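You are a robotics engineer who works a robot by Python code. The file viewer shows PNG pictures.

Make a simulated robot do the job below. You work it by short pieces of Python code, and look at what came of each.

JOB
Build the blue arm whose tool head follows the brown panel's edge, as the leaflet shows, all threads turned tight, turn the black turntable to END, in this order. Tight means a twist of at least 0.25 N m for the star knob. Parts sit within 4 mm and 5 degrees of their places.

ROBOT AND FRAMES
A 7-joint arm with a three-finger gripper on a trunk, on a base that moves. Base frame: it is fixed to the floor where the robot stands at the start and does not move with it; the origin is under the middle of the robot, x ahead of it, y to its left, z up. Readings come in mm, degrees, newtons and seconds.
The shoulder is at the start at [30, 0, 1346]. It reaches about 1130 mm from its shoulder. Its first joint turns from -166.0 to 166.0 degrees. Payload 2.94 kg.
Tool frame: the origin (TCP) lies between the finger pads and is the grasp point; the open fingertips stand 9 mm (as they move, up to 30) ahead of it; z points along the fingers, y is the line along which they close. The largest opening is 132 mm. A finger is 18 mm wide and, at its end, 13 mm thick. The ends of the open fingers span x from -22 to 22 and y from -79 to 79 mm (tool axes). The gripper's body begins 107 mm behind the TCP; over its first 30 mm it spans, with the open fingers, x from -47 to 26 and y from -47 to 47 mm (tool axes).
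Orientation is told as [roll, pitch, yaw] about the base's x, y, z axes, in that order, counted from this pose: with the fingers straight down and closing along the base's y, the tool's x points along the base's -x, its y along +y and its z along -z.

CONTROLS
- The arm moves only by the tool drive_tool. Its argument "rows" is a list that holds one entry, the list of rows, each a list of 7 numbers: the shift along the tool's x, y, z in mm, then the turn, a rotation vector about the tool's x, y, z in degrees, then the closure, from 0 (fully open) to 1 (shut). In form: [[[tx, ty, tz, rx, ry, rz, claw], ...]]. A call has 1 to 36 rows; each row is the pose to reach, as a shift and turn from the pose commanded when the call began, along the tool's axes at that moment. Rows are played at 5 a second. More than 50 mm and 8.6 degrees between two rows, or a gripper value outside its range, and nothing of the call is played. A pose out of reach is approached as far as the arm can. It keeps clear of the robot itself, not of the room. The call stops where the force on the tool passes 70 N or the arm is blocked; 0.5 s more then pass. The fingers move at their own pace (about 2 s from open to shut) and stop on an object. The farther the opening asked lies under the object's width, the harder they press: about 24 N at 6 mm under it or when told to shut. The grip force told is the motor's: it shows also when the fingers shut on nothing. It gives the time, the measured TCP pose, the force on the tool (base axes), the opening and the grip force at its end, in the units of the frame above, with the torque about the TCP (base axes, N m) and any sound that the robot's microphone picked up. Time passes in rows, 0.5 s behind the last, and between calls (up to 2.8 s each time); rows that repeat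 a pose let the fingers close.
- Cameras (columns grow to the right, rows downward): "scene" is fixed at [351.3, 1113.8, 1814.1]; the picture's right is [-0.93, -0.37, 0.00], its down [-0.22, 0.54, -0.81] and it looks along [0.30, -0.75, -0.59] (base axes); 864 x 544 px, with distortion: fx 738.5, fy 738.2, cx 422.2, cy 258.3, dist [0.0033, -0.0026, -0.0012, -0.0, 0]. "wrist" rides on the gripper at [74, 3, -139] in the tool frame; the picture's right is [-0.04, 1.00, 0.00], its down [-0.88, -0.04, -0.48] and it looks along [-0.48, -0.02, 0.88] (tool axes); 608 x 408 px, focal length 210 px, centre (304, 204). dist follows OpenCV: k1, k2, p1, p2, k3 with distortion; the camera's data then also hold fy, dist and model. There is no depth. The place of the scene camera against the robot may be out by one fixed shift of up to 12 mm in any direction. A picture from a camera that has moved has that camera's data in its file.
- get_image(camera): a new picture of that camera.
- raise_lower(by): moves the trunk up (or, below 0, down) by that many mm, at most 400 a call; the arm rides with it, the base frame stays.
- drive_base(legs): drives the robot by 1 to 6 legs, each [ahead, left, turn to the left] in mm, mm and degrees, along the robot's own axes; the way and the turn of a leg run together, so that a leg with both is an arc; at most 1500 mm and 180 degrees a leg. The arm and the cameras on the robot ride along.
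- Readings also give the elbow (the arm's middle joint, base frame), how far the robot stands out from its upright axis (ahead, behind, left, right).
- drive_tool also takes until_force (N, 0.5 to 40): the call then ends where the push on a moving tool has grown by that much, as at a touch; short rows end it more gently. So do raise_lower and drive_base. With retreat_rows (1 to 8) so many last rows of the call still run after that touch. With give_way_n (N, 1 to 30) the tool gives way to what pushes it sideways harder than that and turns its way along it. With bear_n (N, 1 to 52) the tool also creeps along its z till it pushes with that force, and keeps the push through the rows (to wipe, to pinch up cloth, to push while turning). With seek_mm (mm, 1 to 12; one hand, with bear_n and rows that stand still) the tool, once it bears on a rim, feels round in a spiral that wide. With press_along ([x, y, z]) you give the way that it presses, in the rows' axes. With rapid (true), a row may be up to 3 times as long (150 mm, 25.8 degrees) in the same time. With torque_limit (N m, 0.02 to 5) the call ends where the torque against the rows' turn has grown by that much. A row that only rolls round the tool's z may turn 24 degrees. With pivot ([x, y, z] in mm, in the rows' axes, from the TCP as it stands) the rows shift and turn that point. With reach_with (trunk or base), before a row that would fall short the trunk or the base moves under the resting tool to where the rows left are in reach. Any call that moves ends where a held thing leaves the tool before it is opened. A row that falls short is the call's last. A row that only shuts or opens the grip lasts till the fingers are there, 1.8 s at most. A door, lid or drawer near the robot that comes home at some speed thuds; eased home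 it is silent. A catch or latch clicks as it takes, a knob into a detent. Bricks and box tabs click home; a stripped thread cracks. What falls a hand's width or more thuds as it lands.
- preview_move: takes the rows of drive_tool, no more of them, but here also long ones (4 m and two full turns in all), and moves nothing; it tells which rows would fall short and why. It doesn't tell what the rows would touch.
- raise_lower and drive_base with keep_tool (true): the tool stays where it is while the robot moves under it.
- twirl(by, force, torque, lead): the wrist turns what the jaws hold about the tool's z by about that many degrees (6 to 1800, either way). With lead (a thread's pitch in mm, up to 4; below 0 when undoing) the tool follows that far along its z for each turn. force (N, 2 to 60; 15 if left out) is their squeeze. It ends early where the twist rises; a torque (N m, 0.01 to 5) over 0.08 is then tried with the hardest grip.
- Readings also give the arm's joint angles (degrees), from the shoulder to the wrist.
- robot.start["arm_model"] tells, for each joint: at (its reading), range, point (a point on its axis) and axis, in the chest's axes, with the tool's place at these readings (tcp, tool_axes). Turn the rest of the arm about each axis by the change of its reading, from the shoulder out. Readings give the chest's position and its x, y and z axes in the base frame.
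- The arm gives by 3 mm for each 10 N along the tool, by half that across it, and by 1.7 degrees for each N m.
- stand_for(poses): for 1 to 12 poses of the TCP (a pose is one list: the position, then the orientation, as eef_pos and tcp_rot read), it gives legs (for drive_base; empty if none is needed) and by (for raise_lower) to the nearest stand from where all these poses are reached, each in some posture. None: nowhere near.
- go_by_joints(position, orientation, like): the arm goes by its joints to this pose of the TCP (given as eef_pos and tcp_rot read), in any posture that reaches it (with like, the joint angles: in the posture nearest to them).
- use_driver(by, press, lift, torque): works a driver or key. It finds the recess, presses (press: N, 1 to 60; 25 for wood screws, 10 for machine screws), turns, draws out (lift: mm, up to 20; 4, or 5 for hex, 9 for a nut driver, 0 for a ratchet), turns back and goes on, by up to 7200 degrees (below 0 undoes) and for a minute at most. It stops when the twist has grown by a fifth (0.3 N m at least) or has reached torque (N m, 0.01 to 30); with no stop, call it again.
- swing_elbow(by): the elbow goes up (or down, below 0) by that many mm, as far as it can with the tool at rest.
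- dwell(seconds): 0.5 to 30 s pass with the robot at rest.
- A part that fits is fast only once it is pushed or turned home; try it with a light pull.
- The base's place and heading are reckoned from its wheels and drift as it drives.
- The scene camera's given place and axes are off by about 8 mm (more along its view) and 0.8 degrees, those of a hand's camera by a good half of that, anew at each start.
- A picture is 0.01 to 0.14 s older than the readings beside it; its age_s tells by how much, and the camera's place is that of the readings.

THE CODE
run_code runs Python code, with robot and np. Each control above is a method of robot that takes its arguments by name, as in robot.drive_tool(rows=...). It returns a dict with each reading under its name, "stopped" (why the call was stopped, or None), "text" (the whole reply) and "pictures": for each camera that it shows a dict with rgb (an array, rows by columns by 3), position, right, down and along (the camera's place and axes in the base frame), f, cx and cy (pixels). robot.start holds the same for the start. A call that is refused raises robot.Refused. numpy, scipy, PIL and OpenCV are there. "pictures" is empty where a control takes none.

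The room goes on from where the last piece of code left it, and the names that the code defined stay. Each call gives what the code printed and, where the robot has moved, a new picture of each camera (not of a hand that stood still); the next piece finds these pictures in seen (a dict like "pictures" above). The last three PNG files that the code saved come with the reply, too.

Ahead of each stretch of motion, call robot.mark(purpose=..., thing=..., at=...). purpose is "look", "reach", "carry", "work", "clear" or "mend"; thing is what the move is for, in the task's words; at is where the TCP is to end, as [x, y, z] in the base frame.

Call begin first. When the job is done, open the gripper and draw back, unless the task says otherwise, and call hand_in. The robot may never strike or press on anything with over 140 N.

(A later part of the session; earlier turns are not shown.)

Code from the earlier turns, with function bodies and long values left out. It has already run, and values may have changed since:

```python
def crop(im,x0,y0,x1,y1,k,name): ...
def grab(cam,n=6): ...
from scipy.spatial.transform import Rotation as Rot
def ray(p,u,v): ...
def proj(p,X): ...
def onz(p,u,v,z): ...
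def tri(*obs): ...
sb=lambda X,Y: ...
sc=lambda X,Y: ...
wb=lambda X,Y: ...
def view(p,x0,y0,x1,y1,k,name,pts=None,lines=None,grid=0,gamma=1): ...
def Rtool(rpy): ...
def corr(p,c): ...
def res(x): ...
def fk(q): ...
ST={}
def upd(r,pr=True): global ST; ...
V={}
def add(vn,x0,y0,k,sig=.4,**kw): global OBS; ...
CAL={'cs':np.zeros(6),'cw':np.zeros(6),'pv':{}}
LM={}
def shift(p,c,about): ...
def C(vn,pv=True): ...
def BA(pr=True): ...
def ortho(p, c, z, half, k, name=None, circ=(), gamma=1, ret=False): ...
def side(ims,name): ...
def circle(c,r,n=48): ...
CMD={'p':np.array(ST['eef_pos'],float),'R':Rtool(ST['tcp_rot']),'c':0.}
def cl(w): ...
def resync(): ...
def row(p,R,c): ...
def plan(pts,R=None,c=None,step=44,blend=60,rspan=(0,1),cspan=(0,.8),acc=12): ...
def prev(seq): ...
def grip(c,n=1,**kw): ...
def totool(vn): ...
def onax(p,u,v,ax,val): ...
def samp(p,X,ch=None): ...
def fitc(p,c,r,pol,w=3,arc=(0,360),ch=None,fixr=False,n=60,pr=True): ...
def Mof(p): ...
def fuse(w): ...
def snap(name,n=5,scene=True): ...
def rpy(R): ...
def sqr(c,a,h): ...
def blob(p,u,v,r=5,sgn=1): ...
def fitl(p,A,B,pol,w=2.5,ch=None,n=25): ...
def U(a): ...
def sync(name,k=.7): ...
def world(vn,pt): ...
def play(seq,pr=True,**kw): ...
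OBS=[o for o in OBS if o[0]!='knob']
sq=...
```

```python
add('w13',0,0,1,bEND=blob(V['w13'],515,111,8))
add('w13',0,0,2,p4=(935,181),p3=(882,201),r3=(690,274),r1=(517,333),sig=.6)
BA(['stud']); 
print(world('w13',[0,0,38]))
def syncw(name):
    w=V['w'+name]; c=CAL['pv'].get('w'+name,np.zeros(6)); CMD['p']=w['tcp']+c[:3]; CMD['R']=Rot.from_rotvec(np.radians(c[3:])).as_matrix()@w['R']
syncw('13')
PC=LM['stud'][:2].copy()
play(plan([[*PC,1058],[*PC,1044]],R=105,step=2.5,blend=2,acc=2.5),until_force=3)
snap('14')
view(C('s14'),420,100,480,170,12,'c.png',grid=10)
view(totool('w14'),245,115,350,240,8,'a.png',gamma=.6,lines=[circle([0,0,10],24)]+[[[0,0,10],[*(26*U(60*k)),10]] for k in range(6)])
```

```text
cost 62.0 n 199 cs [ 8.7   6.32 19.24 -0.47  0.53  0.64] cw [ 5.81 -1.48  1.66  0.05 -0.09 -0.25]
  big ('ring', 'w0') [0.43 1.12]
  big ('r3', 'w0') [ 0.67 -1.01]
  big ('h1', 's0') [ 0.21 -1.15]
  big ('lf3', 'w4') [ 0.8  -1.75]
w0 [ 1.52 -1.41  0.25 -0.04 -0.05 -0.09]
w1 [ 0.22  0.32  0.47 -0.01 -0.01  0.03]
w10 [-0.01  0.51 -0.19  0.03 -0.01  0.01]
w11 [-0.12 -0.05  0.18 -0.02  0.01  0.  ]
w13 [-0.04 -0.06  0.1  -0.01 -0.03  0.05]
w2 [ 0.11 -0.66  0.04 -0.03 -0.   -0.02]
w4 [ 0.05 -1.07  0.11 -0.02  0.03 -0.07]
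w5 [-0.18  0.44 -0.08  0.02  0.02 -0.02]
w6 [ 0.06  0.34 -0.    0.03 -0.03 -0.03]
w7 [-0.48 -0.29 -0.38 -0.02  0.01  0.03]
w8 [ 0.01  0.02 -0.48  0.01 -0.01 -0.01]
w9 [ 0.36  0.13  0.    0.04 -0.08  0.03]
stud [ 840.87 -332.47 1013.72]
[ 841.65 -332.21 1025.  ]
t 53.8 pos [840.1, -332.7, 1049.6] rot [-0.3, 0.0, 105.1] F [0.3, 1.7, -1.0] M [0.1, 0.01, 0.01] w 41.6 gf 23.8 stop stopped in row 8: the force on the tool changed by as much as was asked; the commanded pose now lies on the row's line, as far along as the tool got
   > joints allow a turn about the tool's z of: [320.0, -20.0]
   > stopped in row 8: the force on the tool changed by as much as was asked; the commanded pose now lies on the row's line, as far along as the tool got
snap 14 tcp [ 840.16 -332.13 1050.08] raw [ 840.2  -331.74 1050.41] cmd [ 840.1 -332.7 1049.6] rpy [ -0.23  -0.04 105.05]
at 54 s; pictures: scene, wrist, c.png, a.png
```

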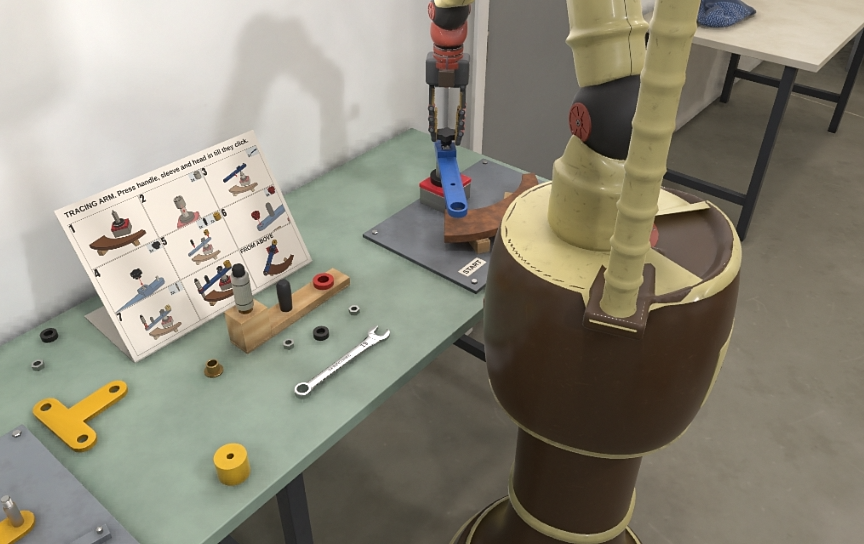

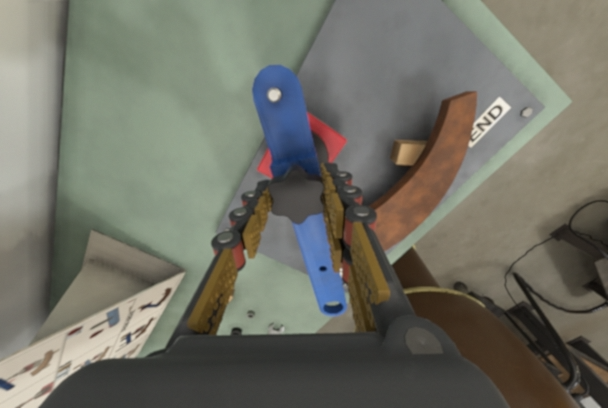

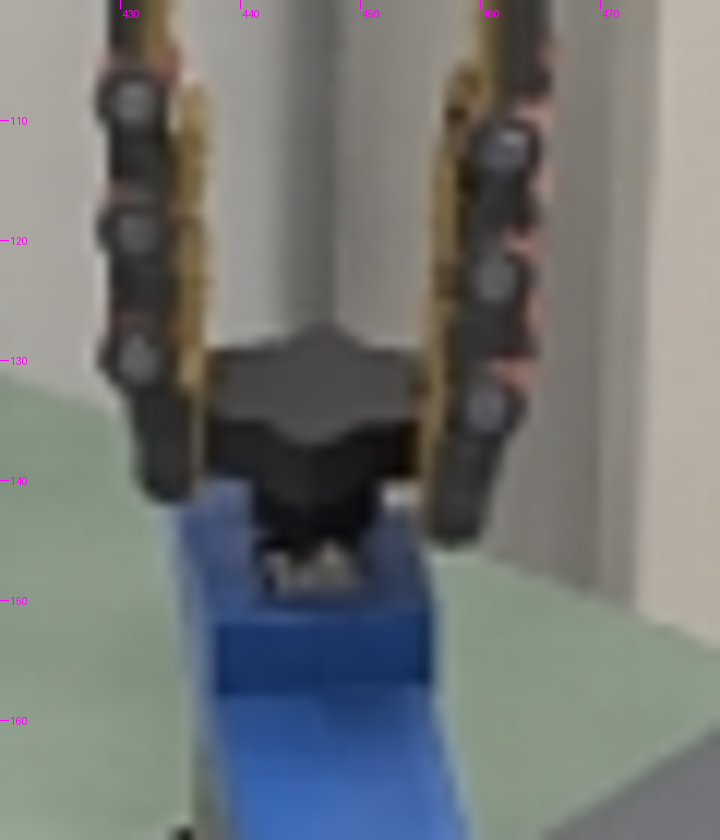

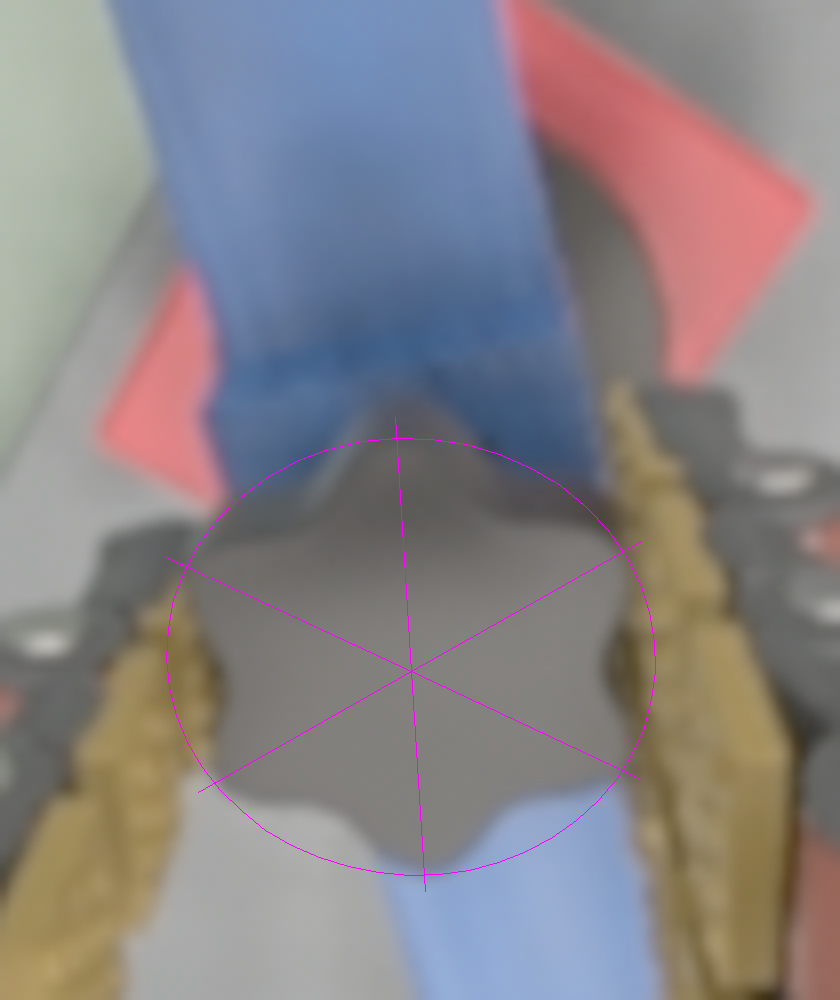

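```python
robot.mark(purpose='work',thing='star knob',at=[*PC,1040])
def roll(deg,c=None,step=22,dz=0,**kw):
    c=CMD['c'] if c is None else c
    n=int(np.ceil(abs(deg)/step)); w=np.r_[.5,np.ones(n-1),.5] if n>2 else np.ones(n); t=np.cumsum(w)/w.sum()
    r=upd(robot.drive_tool(rows=[[[0,0,float(dz*a),0,0,float(deg*a),c] for a in t]],**kw)); resync(); CMD['c']=c
    return r
r=roll(300,bear_n=4,torque_limit=.2)
snap('15')
view(C('s15'),410,100,490,230,8,'c.png',grid=10)
view(totool('w15'),245,115,350,240,8,'a.png',gamma=.6,lines=[circle([0,0,10],24)]+[[[0,0,10],[*(26*U(60*k)),10]] for k in range(6)])
```

```text
t 57.8 pos [840.9, -332.3, 1044.1] rot [-0.1, 0.0, 164.7] F [0.6, 4.0, 4.5] M [-0.03, -0.03, 0.05] w 41.6 gf 23.8 stop None
   > joints allow a turn about the tool's z of: [20.0, -320.0]
snap 15 tcp [ 839.84 -332.02 1043.95] raw [ 839.13 -331.83 1043.84] cmd [ 840.9 -332.3 1044.1] rpy [ -0.1    0.03 164.57]
at 58 s; pictures: scene, wrist, c.png, a.png
```

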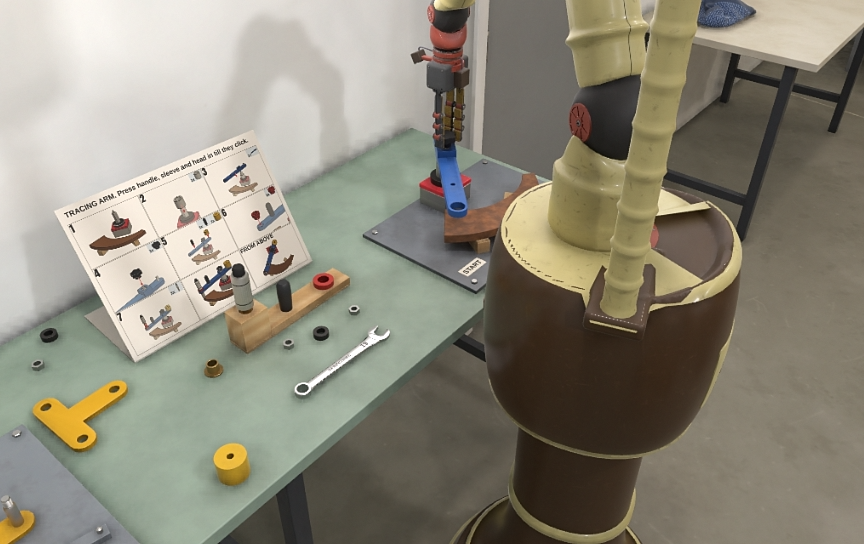

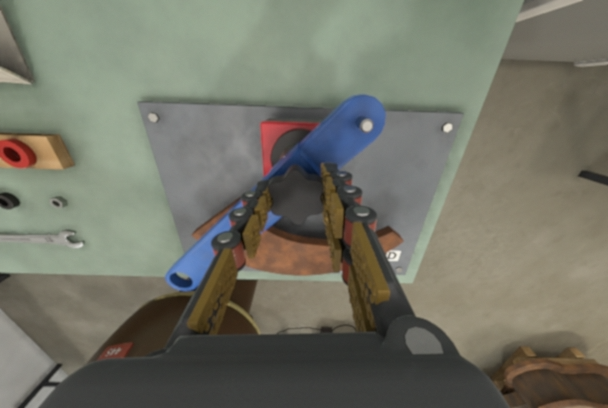

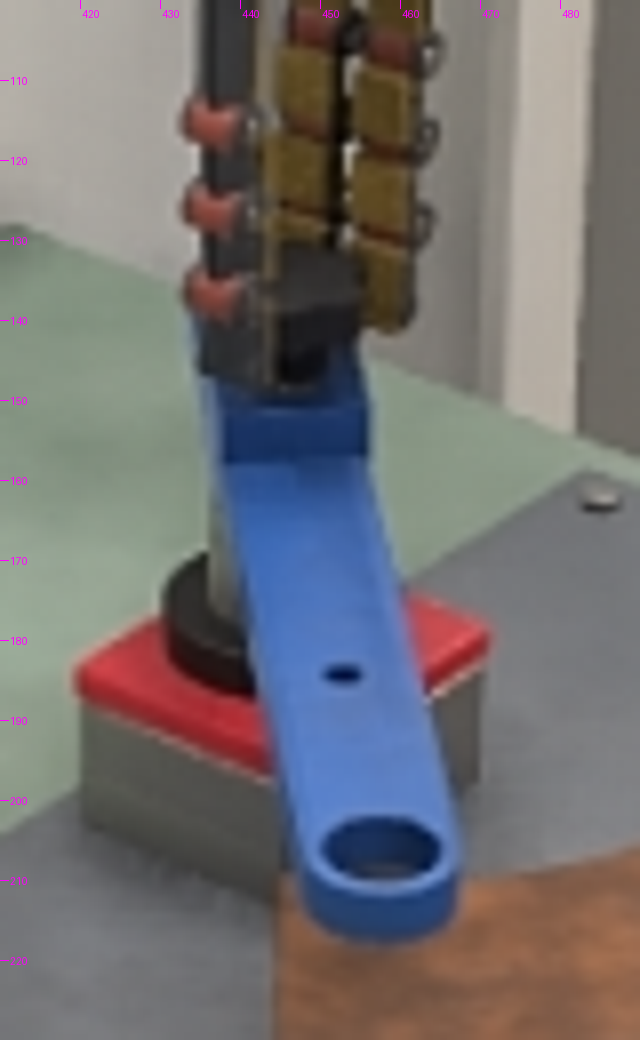

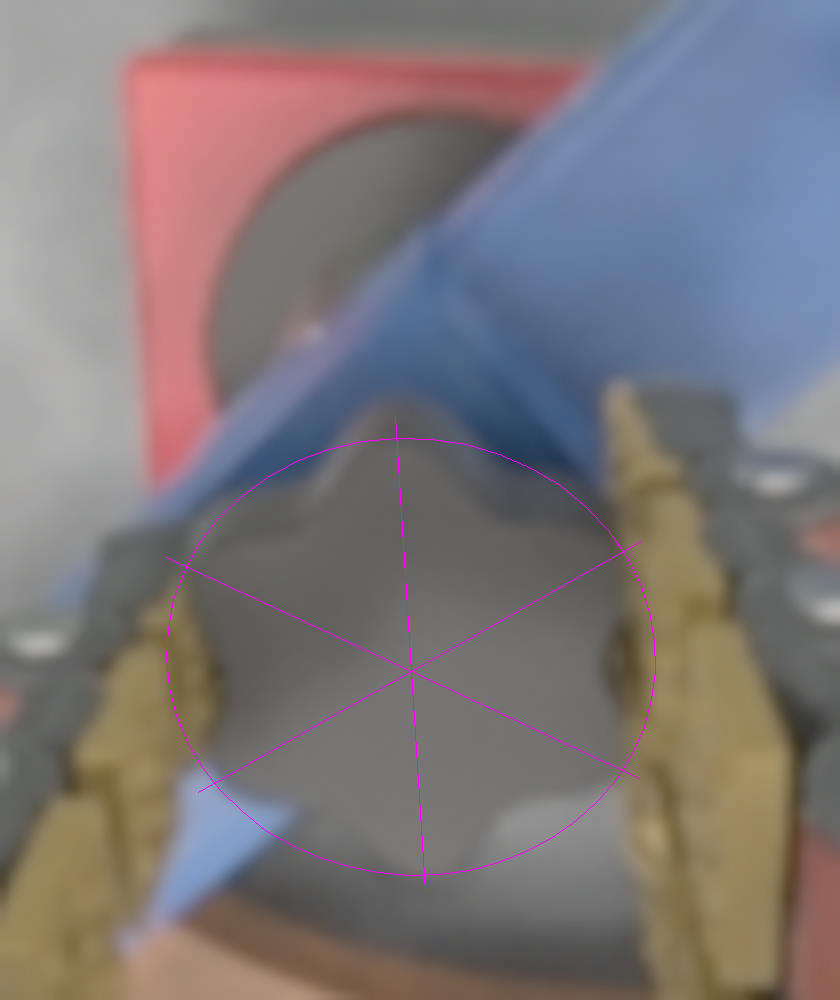

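```python
def regrip(back=300,dxy=(0,0),up=1.2):
    d=CMD['R'].T@np.array([*dxy,up]); d=[float(a) for a in d]; co,cc=cl(60),cl(30)
    n=int(np.ceil(back/23.5)); w=np.r_[.5,np.ones(n-1),.5]; t=np.cumsum(w)/w.sum()
    rows=[[*d,0,0,0,co]]*3+[[*d,0,0,float(-back*a),co] for a in t]+[[*d,0,0,-back,cc]]*2
    r=upd(robot.drive_tool(rows=[rows])); resync(); CMD['c']=cc
regrip(300,(0.1,.5))
snap('16')
view(totool('w16'),245,115,350,240,8,'b.png',gamma=.6,lines=[circle([0,0,10],24)]+[[[0,0,10],[*(26*U(60*k)),10]] for k in range(6)])
if 40<ST['grip_width']<43.5:
    r=roll(300,bear_n=3,torque_limit=.15)
    snap('17')
    view(totool('w17'),245,115,350,240,8,'a.png',gamma=.6,lines=[circle([0,0,10],24)]+[[[0,0,10],[*(26*U(60*k)),10]] for k in range(6)])
```

```text
t 62.8 pos [841.2, -332.7, 1043.8] rot [-0.2, 0.0, 104.7] F [-0.9, 0.3, 0.2] M [0.0, 0.04, -0.03] w 41.6 gf 23.8 stop None
   > mean force: [-0.36, -0.31, -0.07]
   > joints allow a turn about the tool's z of: [320.0, -20.0]
snap 16 tcp [ 840.48 -331.6  1043.81] raw [ 840.   -330.87 1043.82] cmd [ 841.2 -332.7 1043.8] rpy [ -0.17  -0.   104.79]
t 66.8 pos [842.2, -332.3, 1042.4] rot [0.0, -0.1, 164.7] F [1.5, 1.6, 3.2] M [-0.09, -0.02, 0.03] w 41.6 gf 24.2 stop None
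   > joints allow a turn about the tool's z of: [20.0, -320.0]
snap 17 tcp [ 840.92 -331.49 1041.97] raw [ 840.07 -330.95 1041.69] cmd [ 842.2 -332.3 1042.4] rpy [ -0.13  -0.03 164.66]
at 67 s; pictures: scene, wrist, b.png, a.png
```

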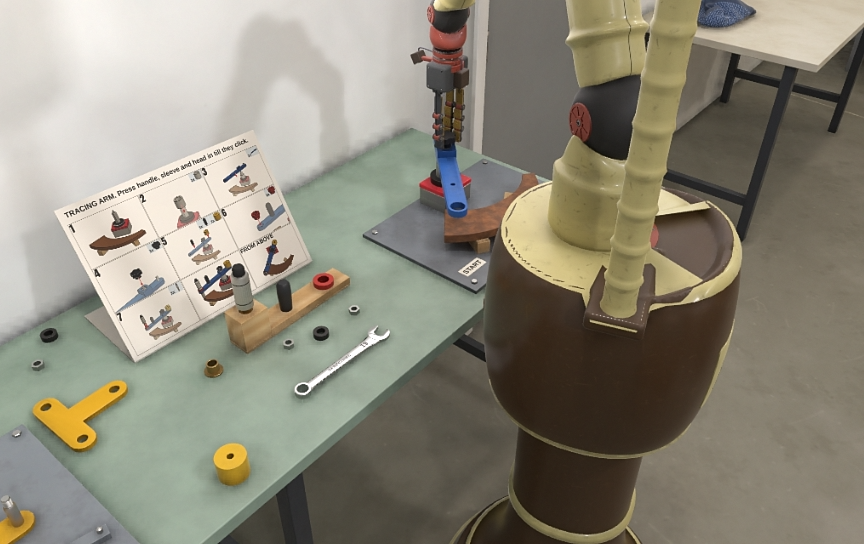

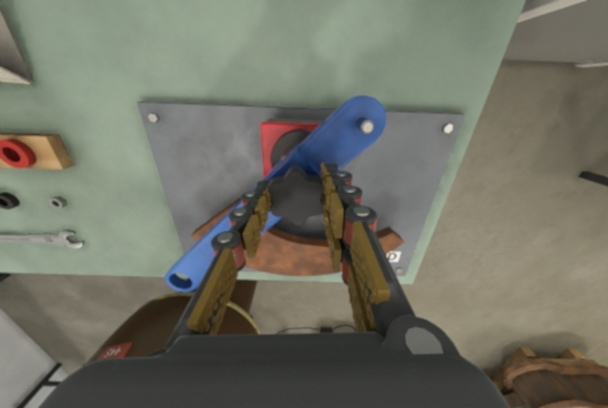

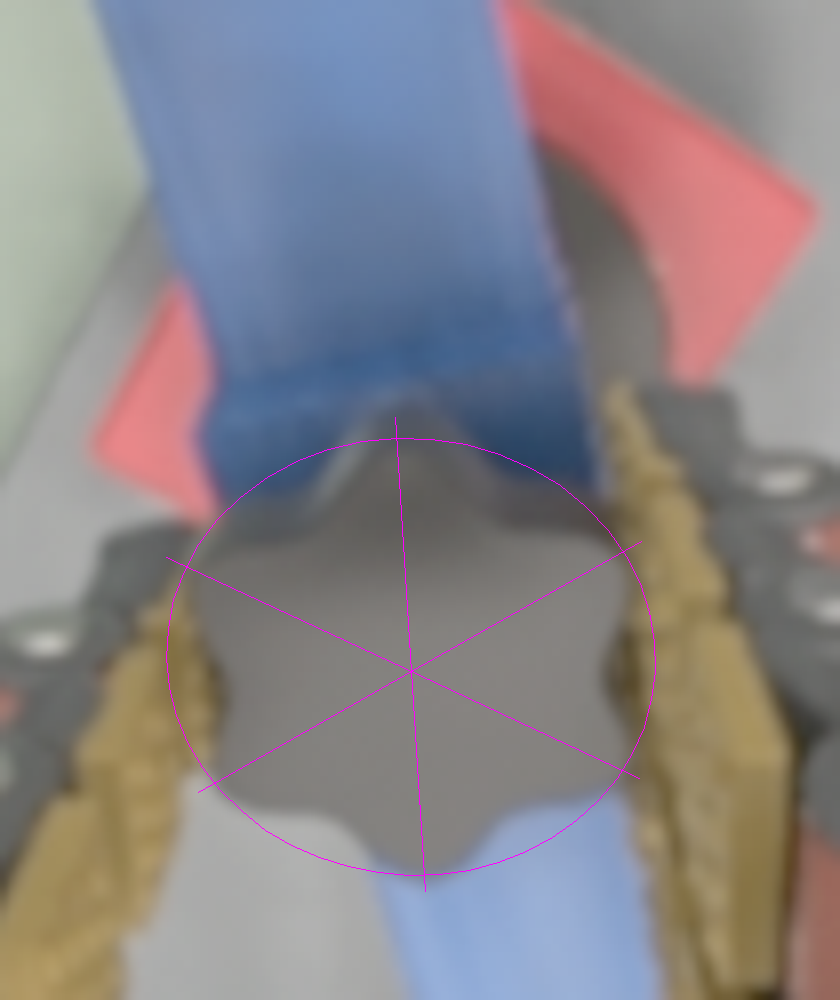

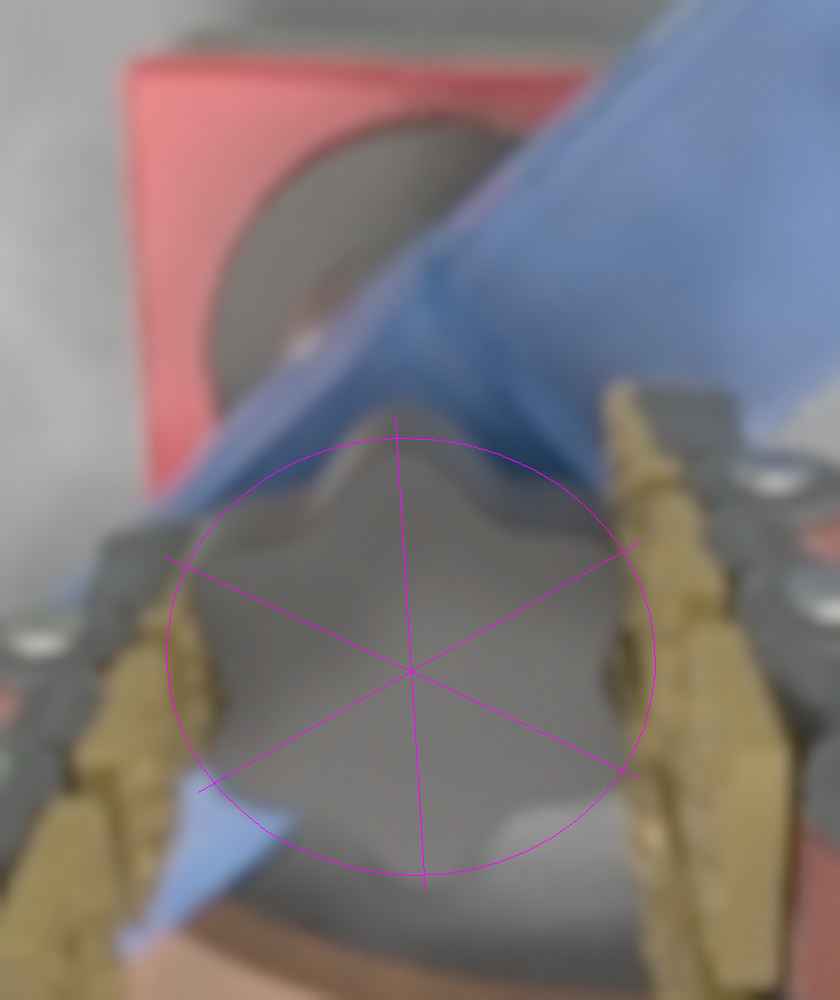

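```python
regrip(300,(0.1,.2),up=1.1)
if 40<ST['grip_width']<43.5:
    r=roll(300,bear_n=3,torque_limit=.15,step=20)
    snap('18')
    view(totool('w18'),245,115,350,240,8,'a.png',gamma=.6,lines=[circle([0,0,10],24)]+[[[0,0,10],[*(26*U(60*k)),10]] for k in range(6)])
    view(C('s18'),410,100,490,230,8,'c.png',grid=10)
```

```text
t 71.8 pos [842.6, -333.8, 1042.0] rot [0.0, 0.0, 105.0] F [-2.2, -0.1, 0.2] M [-0.03, 0.04, 0.05] w 41.6 gf 23.6 stop None
   > mean force: [-2.31, -0.79, 0.22]
   > joints allow a turn about the tool's z of: [320.0, -20.0]
t 75.7 pos [840.5, -333.0, 1041.4] rot [-0.1, 0.2, 164.7] F [-0.8, 2.3, 4.0] M [-0.05, -0.01, 0.03] w 41.6 gf 24.0 stop None
   > joints allow a turn about the tool's z of: [20.0, -320.0]
snap 18 tcp [ 840.18 -331.7  1041.47] raw [ 839.97 -330.83 1041.51] cmd [ 840.5 -333.  1041.4] rpy [ -0.15   0.13 164.7 ]
at 76 s; pictures: scene, wrist, a.png, c.png
```

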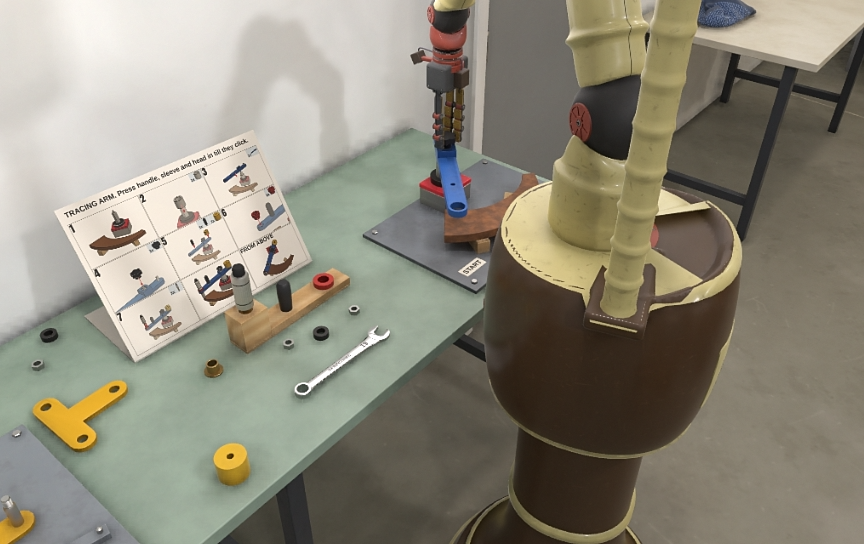

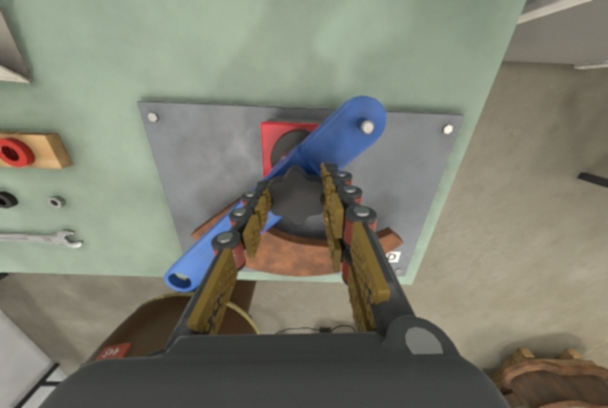

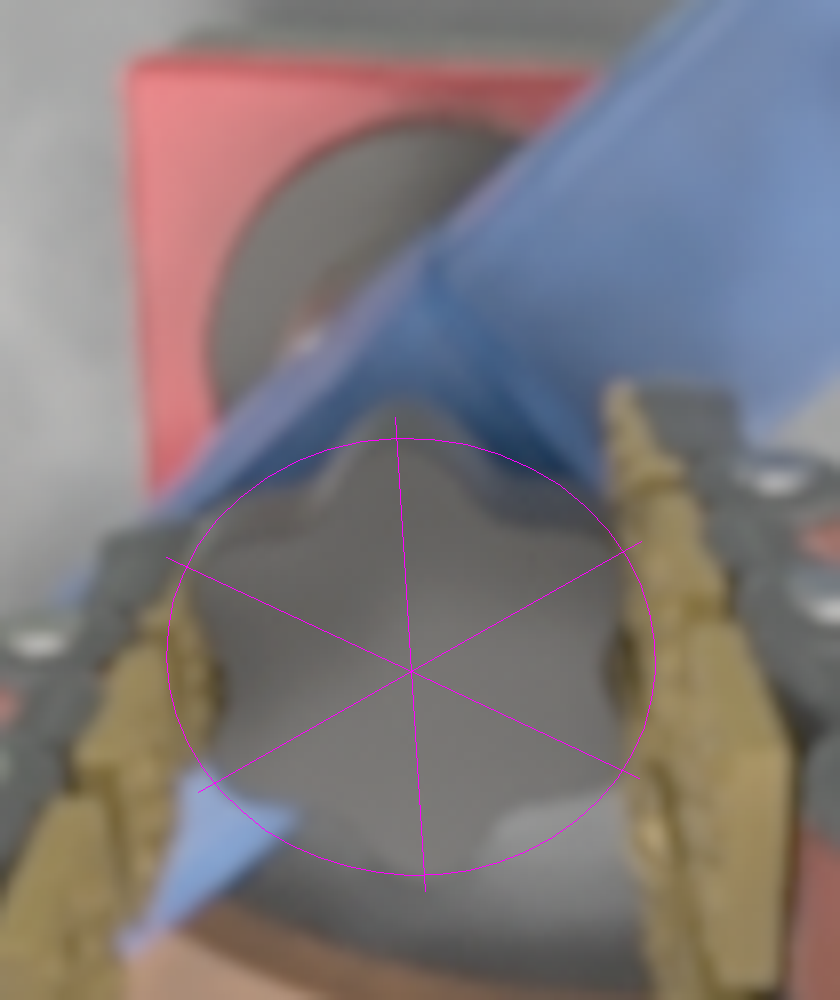

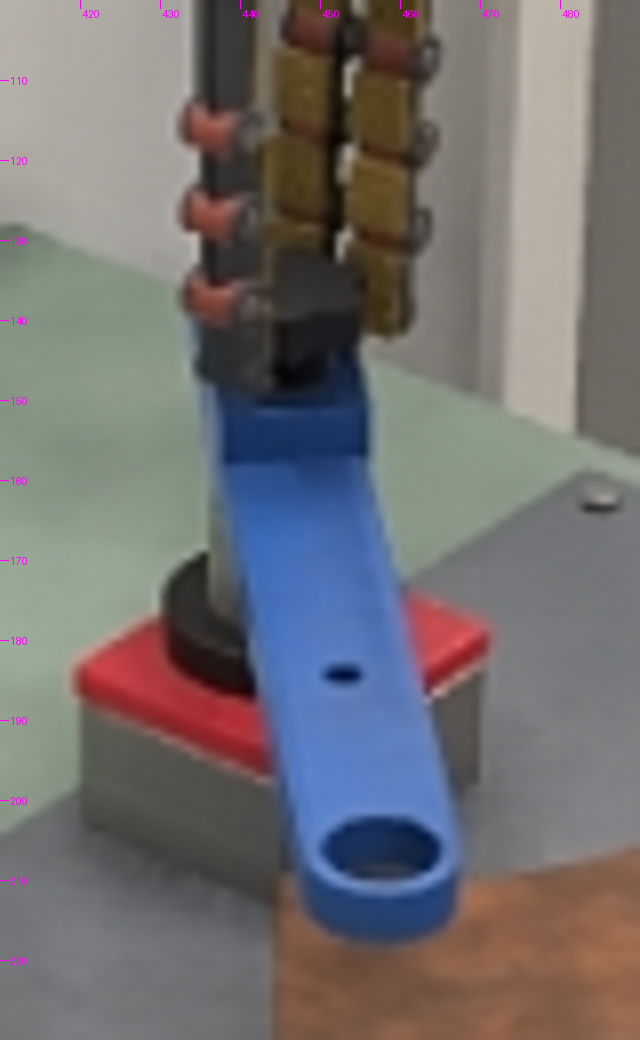

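```python
regrip(300,(-0.2,.1),up=1.0)
if 40<ST['grip_width']<43.5:
    r=roll(300,bear_n=3,torque_limit=.12,step=13)
    snap('19')
    view(totool('w19'),245,115,350,240,8,'a.png',gamma=.6,lines=[circle([0,0,10],24)]+[[[0,0,10],[*(26*U(60*k)),10]] for k in range(6)])
    view(C('s19'),410,100,490,230,8,'c.png',grid=10)
```

```text
t 80.6 pos [841.1, -333.6, 1041.6] rot [-0.2, -0.1, 104.8] F [-0.6, 0.4, 0.5] M [-0.01, -0.04, 0.0] w 41.6 gf 23.5 stop None
   > mean force: [0.2, -0.36, -0.28]
   > joints allow a turn about the tool's z of: [320.0, -20.0]
t 86.0 pos [840.1, -332.0, 1041.4] rot [-0.2, 0.1, 165.3] F [-0.7, 2.3, 4.3] M [0.02, -0.06, 0.03] w 41.6 gf 23.8 stop None
   > joints allow a turn about the tool's z of: [20.0, -320.0]
snap 19 tcp [ 840.29 -331.5  1041.63] raw [ 840.41 -331.17 1041.78] cmd [ 840.1 -332.  1041.4] rpy [ -0.21   0.1  165.28]
at 86 s; pictures: scene, wrist, a.png, c.png
```

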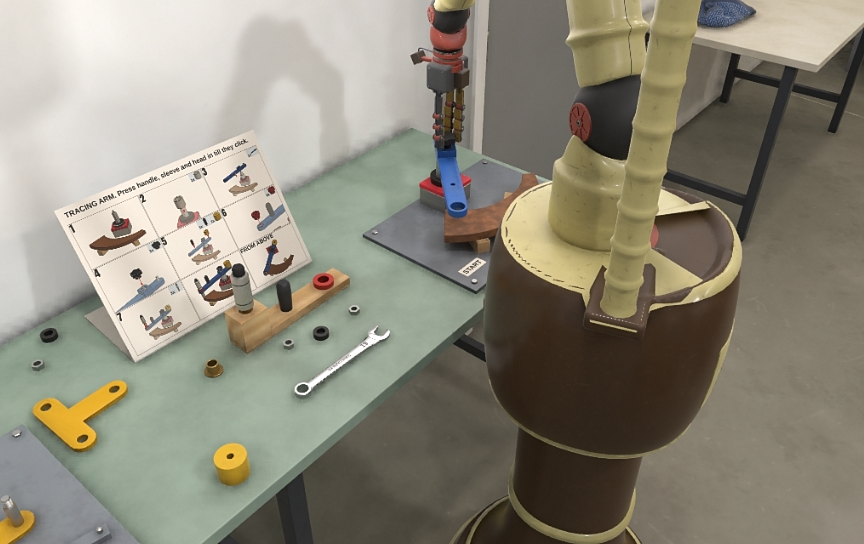

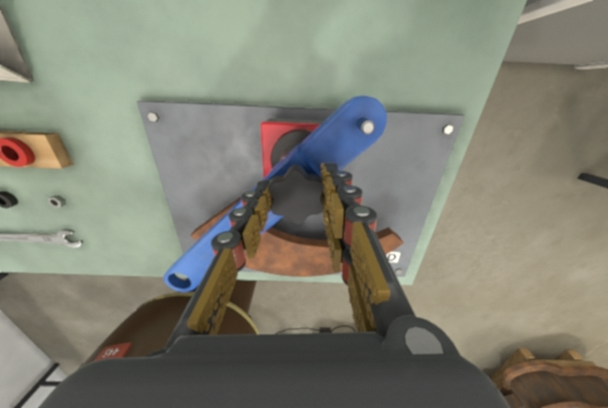

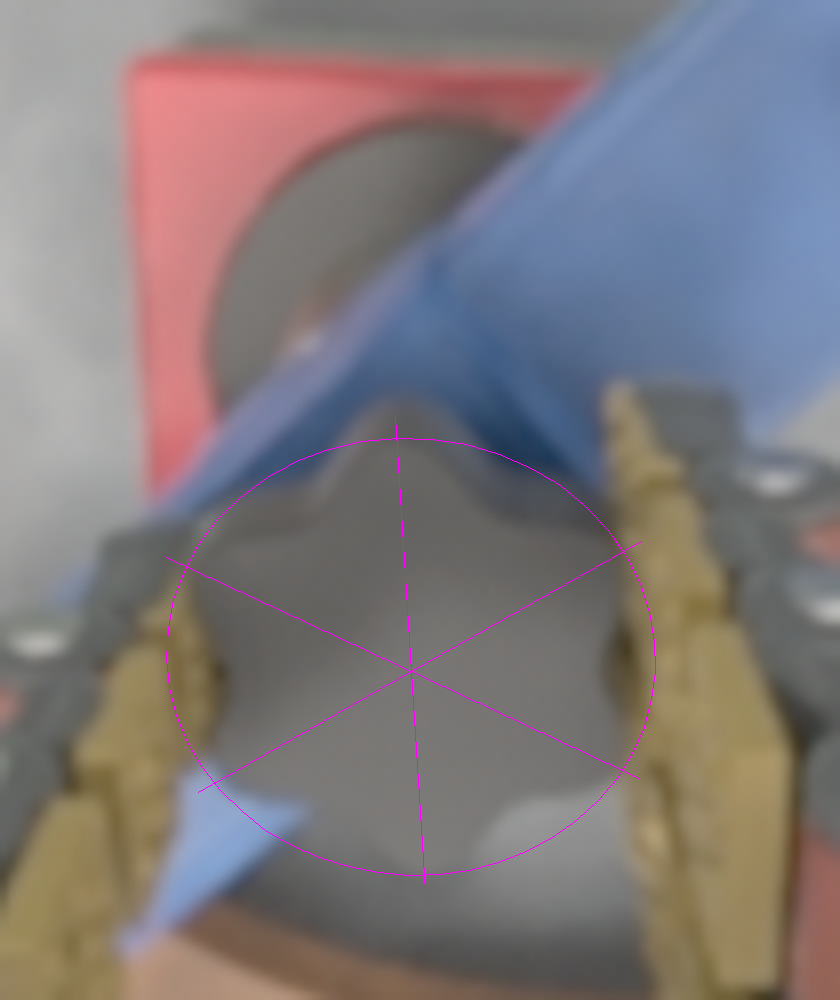

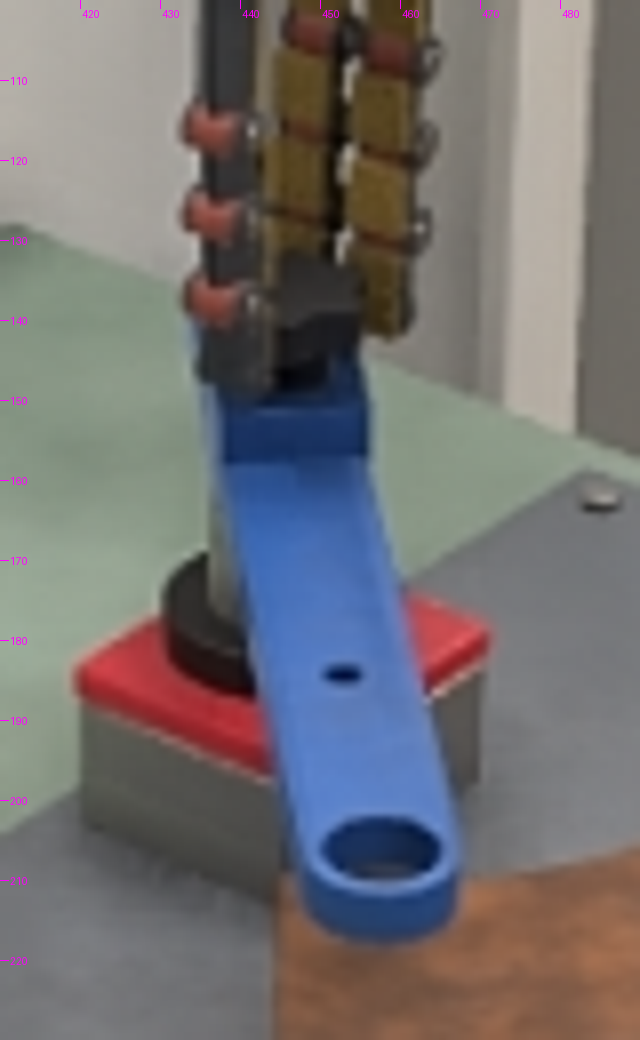

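```python
regrip(300,(-0.1,.1),up=0.8)
if 40<ST['grip_width']<43.5:
    r=roll(300,bear_n=3,torque_limit=.12,step=12)
    snap('20')
    view(totool('w20'),245,115,350,240,8,'a.png',gamma=.6,lines=[circle([0,0,10],24)]+[[[0,0,10],[*(26*U(60*k)),10]] for k in range(6)])
    view(C('s20'),410,100,490,230,8,'c.png',grid=10)
```

```text
t 92.5 pos [839.7, -331.8, 1041.5] rot [-0.2, 0.0, 105.1] F [-0.4, 0.2, -0.2] M [0.02, 0.06, 0.02] w 41.6 gf 23.4 stop None
   > mean force: [-0.9, -0.02, 0.45]
   > joints allow a turn about the tool's z of: [320.0, -20.0]
t 98.4 pos [840.7, -333.6, 1041.2] rot [-0.2, 0.0, 175.8] F [-0.5, 1.4, 0.3] M [-0.01, -0.04, -0.15] w 41.6 gf 23.9 stop stopped in row 26: the torque grew by the amount asked; the commanded pose is now the measured one
   > joints allow a turn about the tool's z of: [30.0, -300.0]
   > stopped in row 26: the torque grew by the amount asked; the commanded pose is now the measured one
snap 20 tcp [ 840.13 -332.07 1041.2 ] raw [ 839.76 -331.05 1041.2 ] cmd [ 840.7 -333.6 1041.2] rpy [ -0.2    0.01 175.65]
at 98 s; pictures: scene, wrist, a.png, c.png
```

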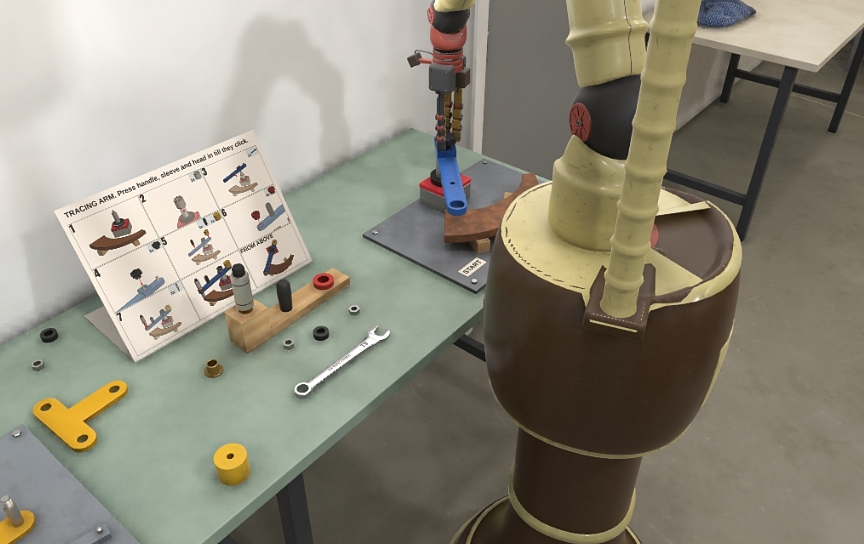

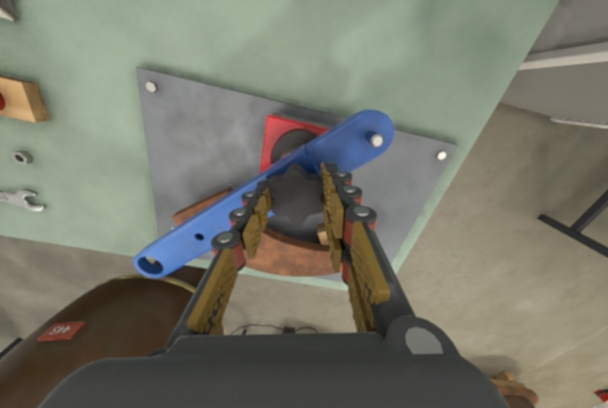

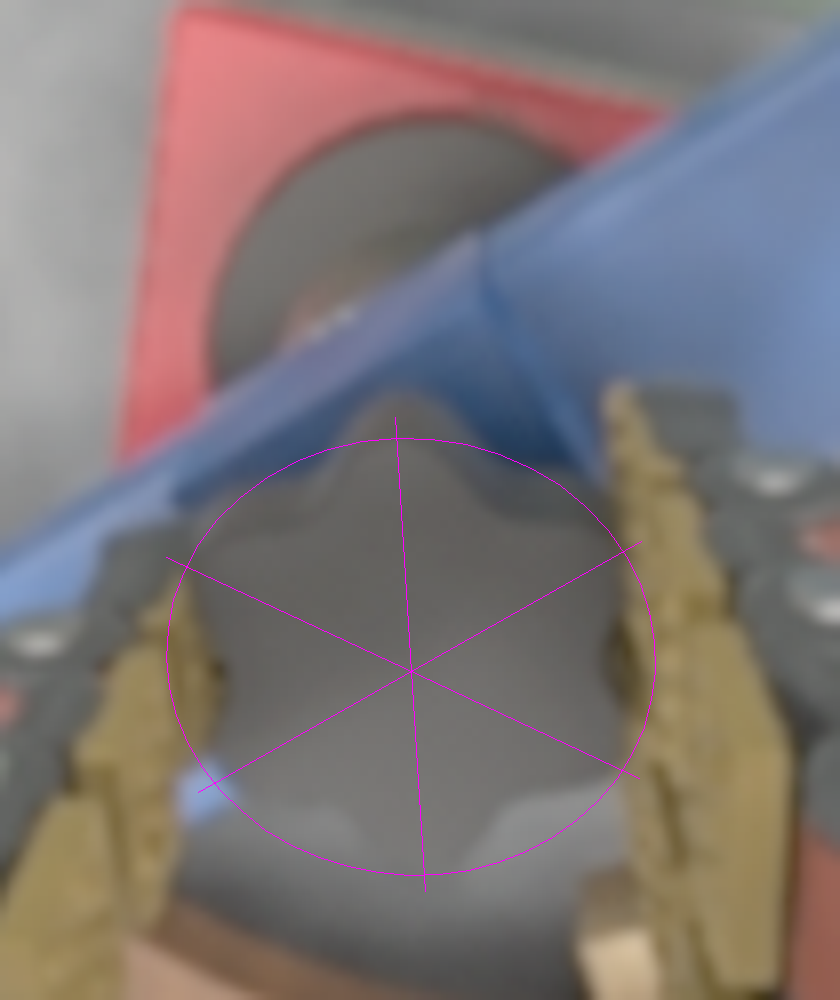

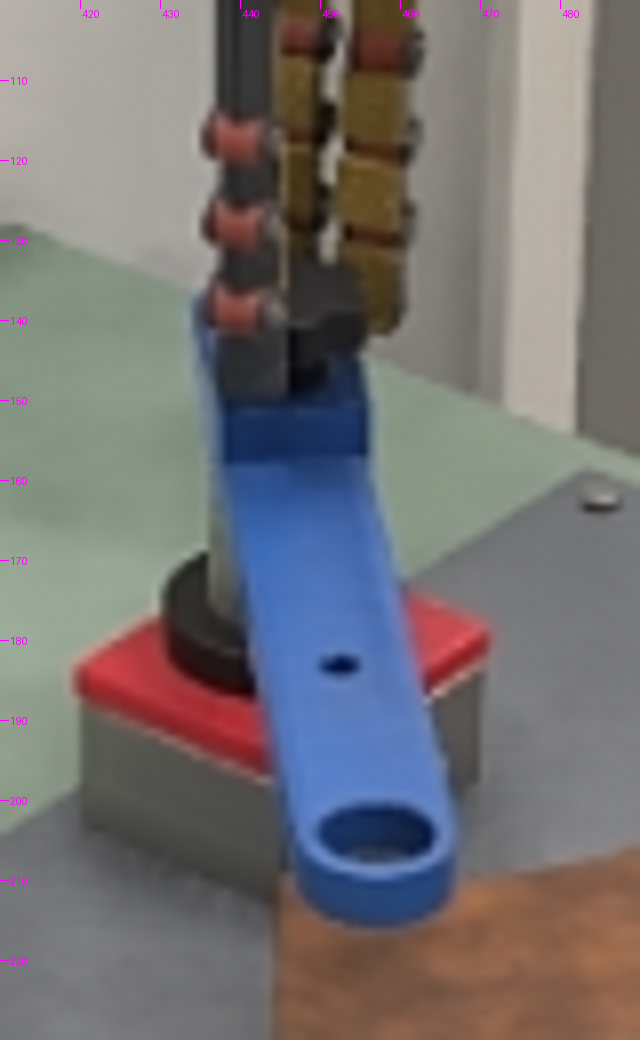

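```python
r=roll(6,step=1,torque_limit=.62)
```

```text
t 100.1 pos [840.7, -333.6, 1041.2] rot [-0.2, 0.1, 170.5] F [-0.9, -0.5, 0.5] M [-0.09, -0.02, 0.23] w 41.6 gf 23.8 stop None
   > joints allow a turn about the tool's z of: [30.0, -310.0]
at 100 s; pictures: scene, wrist
```

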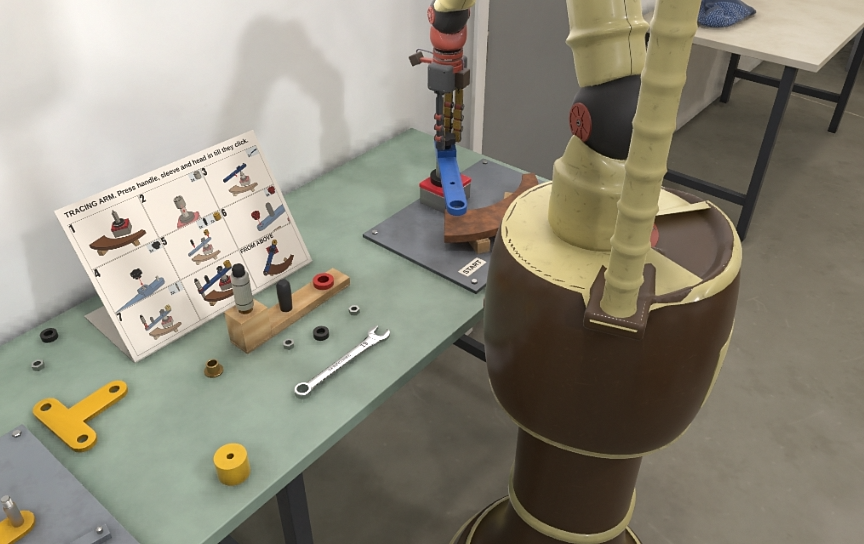

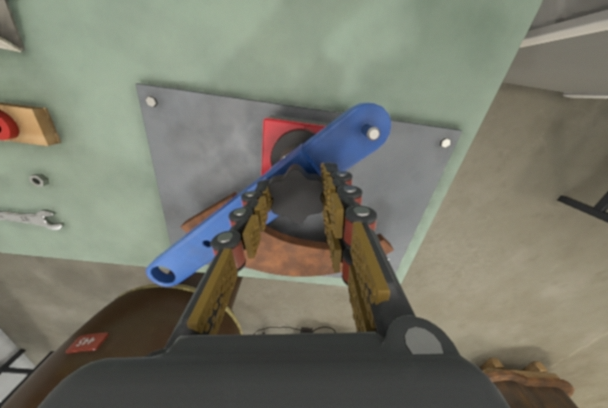

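```python
r=roll(12,step=1.5,torque_limit=.3)
snap('21')
view(totool('w21'),245,115,350,240,8,'a.png',gamma=.6,lines=[circle([0,0,11.5],24)]+[[[0,0,11.5],[*(26*U(60*k)),11.5]] for k in range(6)])
```

```text
t 102.4 pos [840.6, -333.5, 1041.2] rot [-0.2, 0.0, 158.8] F [-1.2, 0.6, 1.3] M [-0.05, 0.16, 0.45] w 41.6 gf 23.6 stop None
   > joints allow a turn about the tool's z of: [10.0, -320.0]
snap 21 tcp [ 840.26 -331.41 1040.41] raw [ 840.03 -330.01 1039.88] cmd [ 840.6 -333.5 1041.2] rpy [ -0.21  -0.03 158.74]
at 102 s; pictures: scene, wrist, a.png
```

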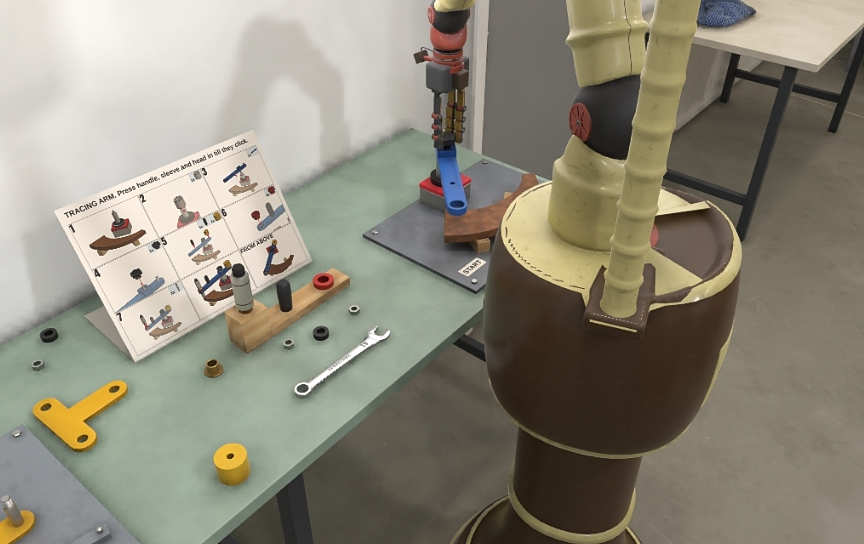

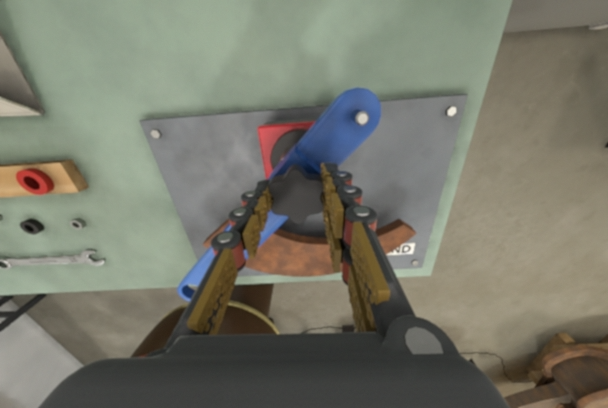

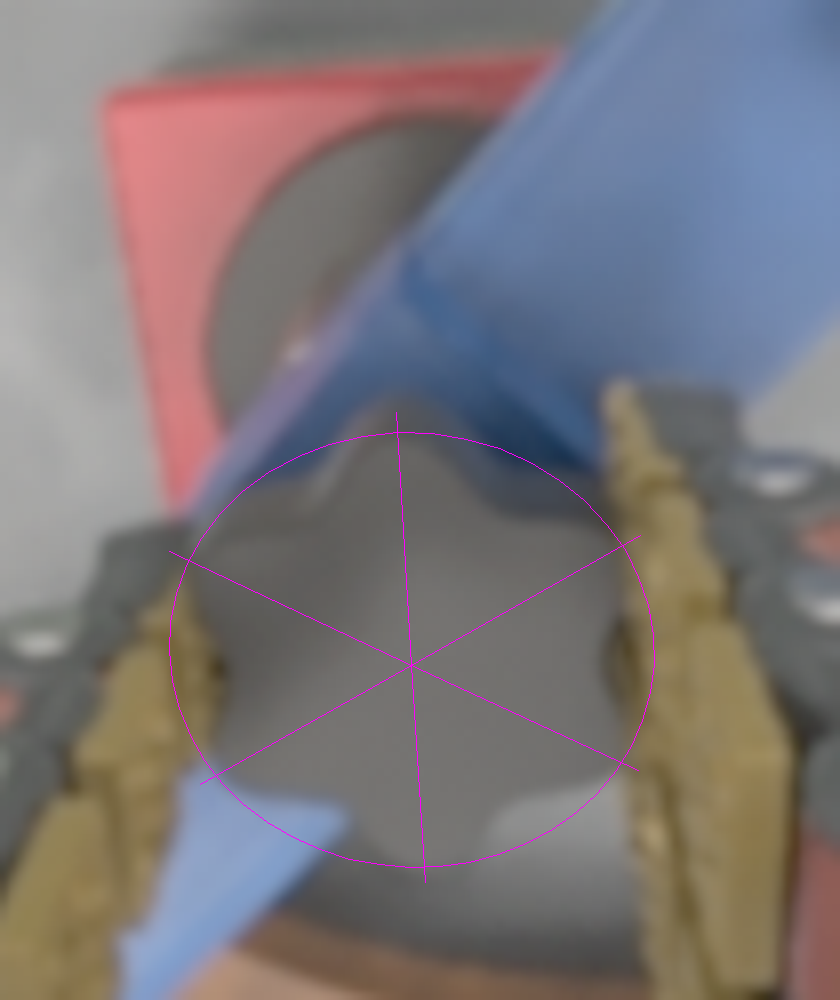

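```python
X,e=tri((C('s0'),40+1218/5,120+812/5),(C('w11'),35/5,150+485/5),(C('w6'),599,223)); print(X,e)
Xb=onz(C('w11'),378/5,150+300/5,868); print(Xb,onz(C('s0'),40+1232/5,120+940/5,868))
hc=Xb[:2]
L=[circle([*hc,868],11),circle([*hc,X[2]-7],12),circle([*hc,X[2]],6)]
ht=LM['headtop']; L+=[circle(ht,6),circle([*ht[:2],1000],17),circle([*ht[:2],920],17),circle([*ht[:2],908],11)]
view(C('s21'),215,250,315,360,10,'a.png',grid=10,lines=L,gamma=.7)
view(C('w11'),0,180,180,408,5,'b.png',grid=10,lines=L,gamma=.7)
view(C('w6'),490,160,608,260,8,'c.png',grid=10,lines=L,gamma=.7)
```

```text
[992.56 164.57 931.21] [1.2, 2.4, 1.5]
[995.04 161.51 868.  ] [993.02 164.95 868.  ]
at 102 s; pictures: a.png, b.png, c.png
```

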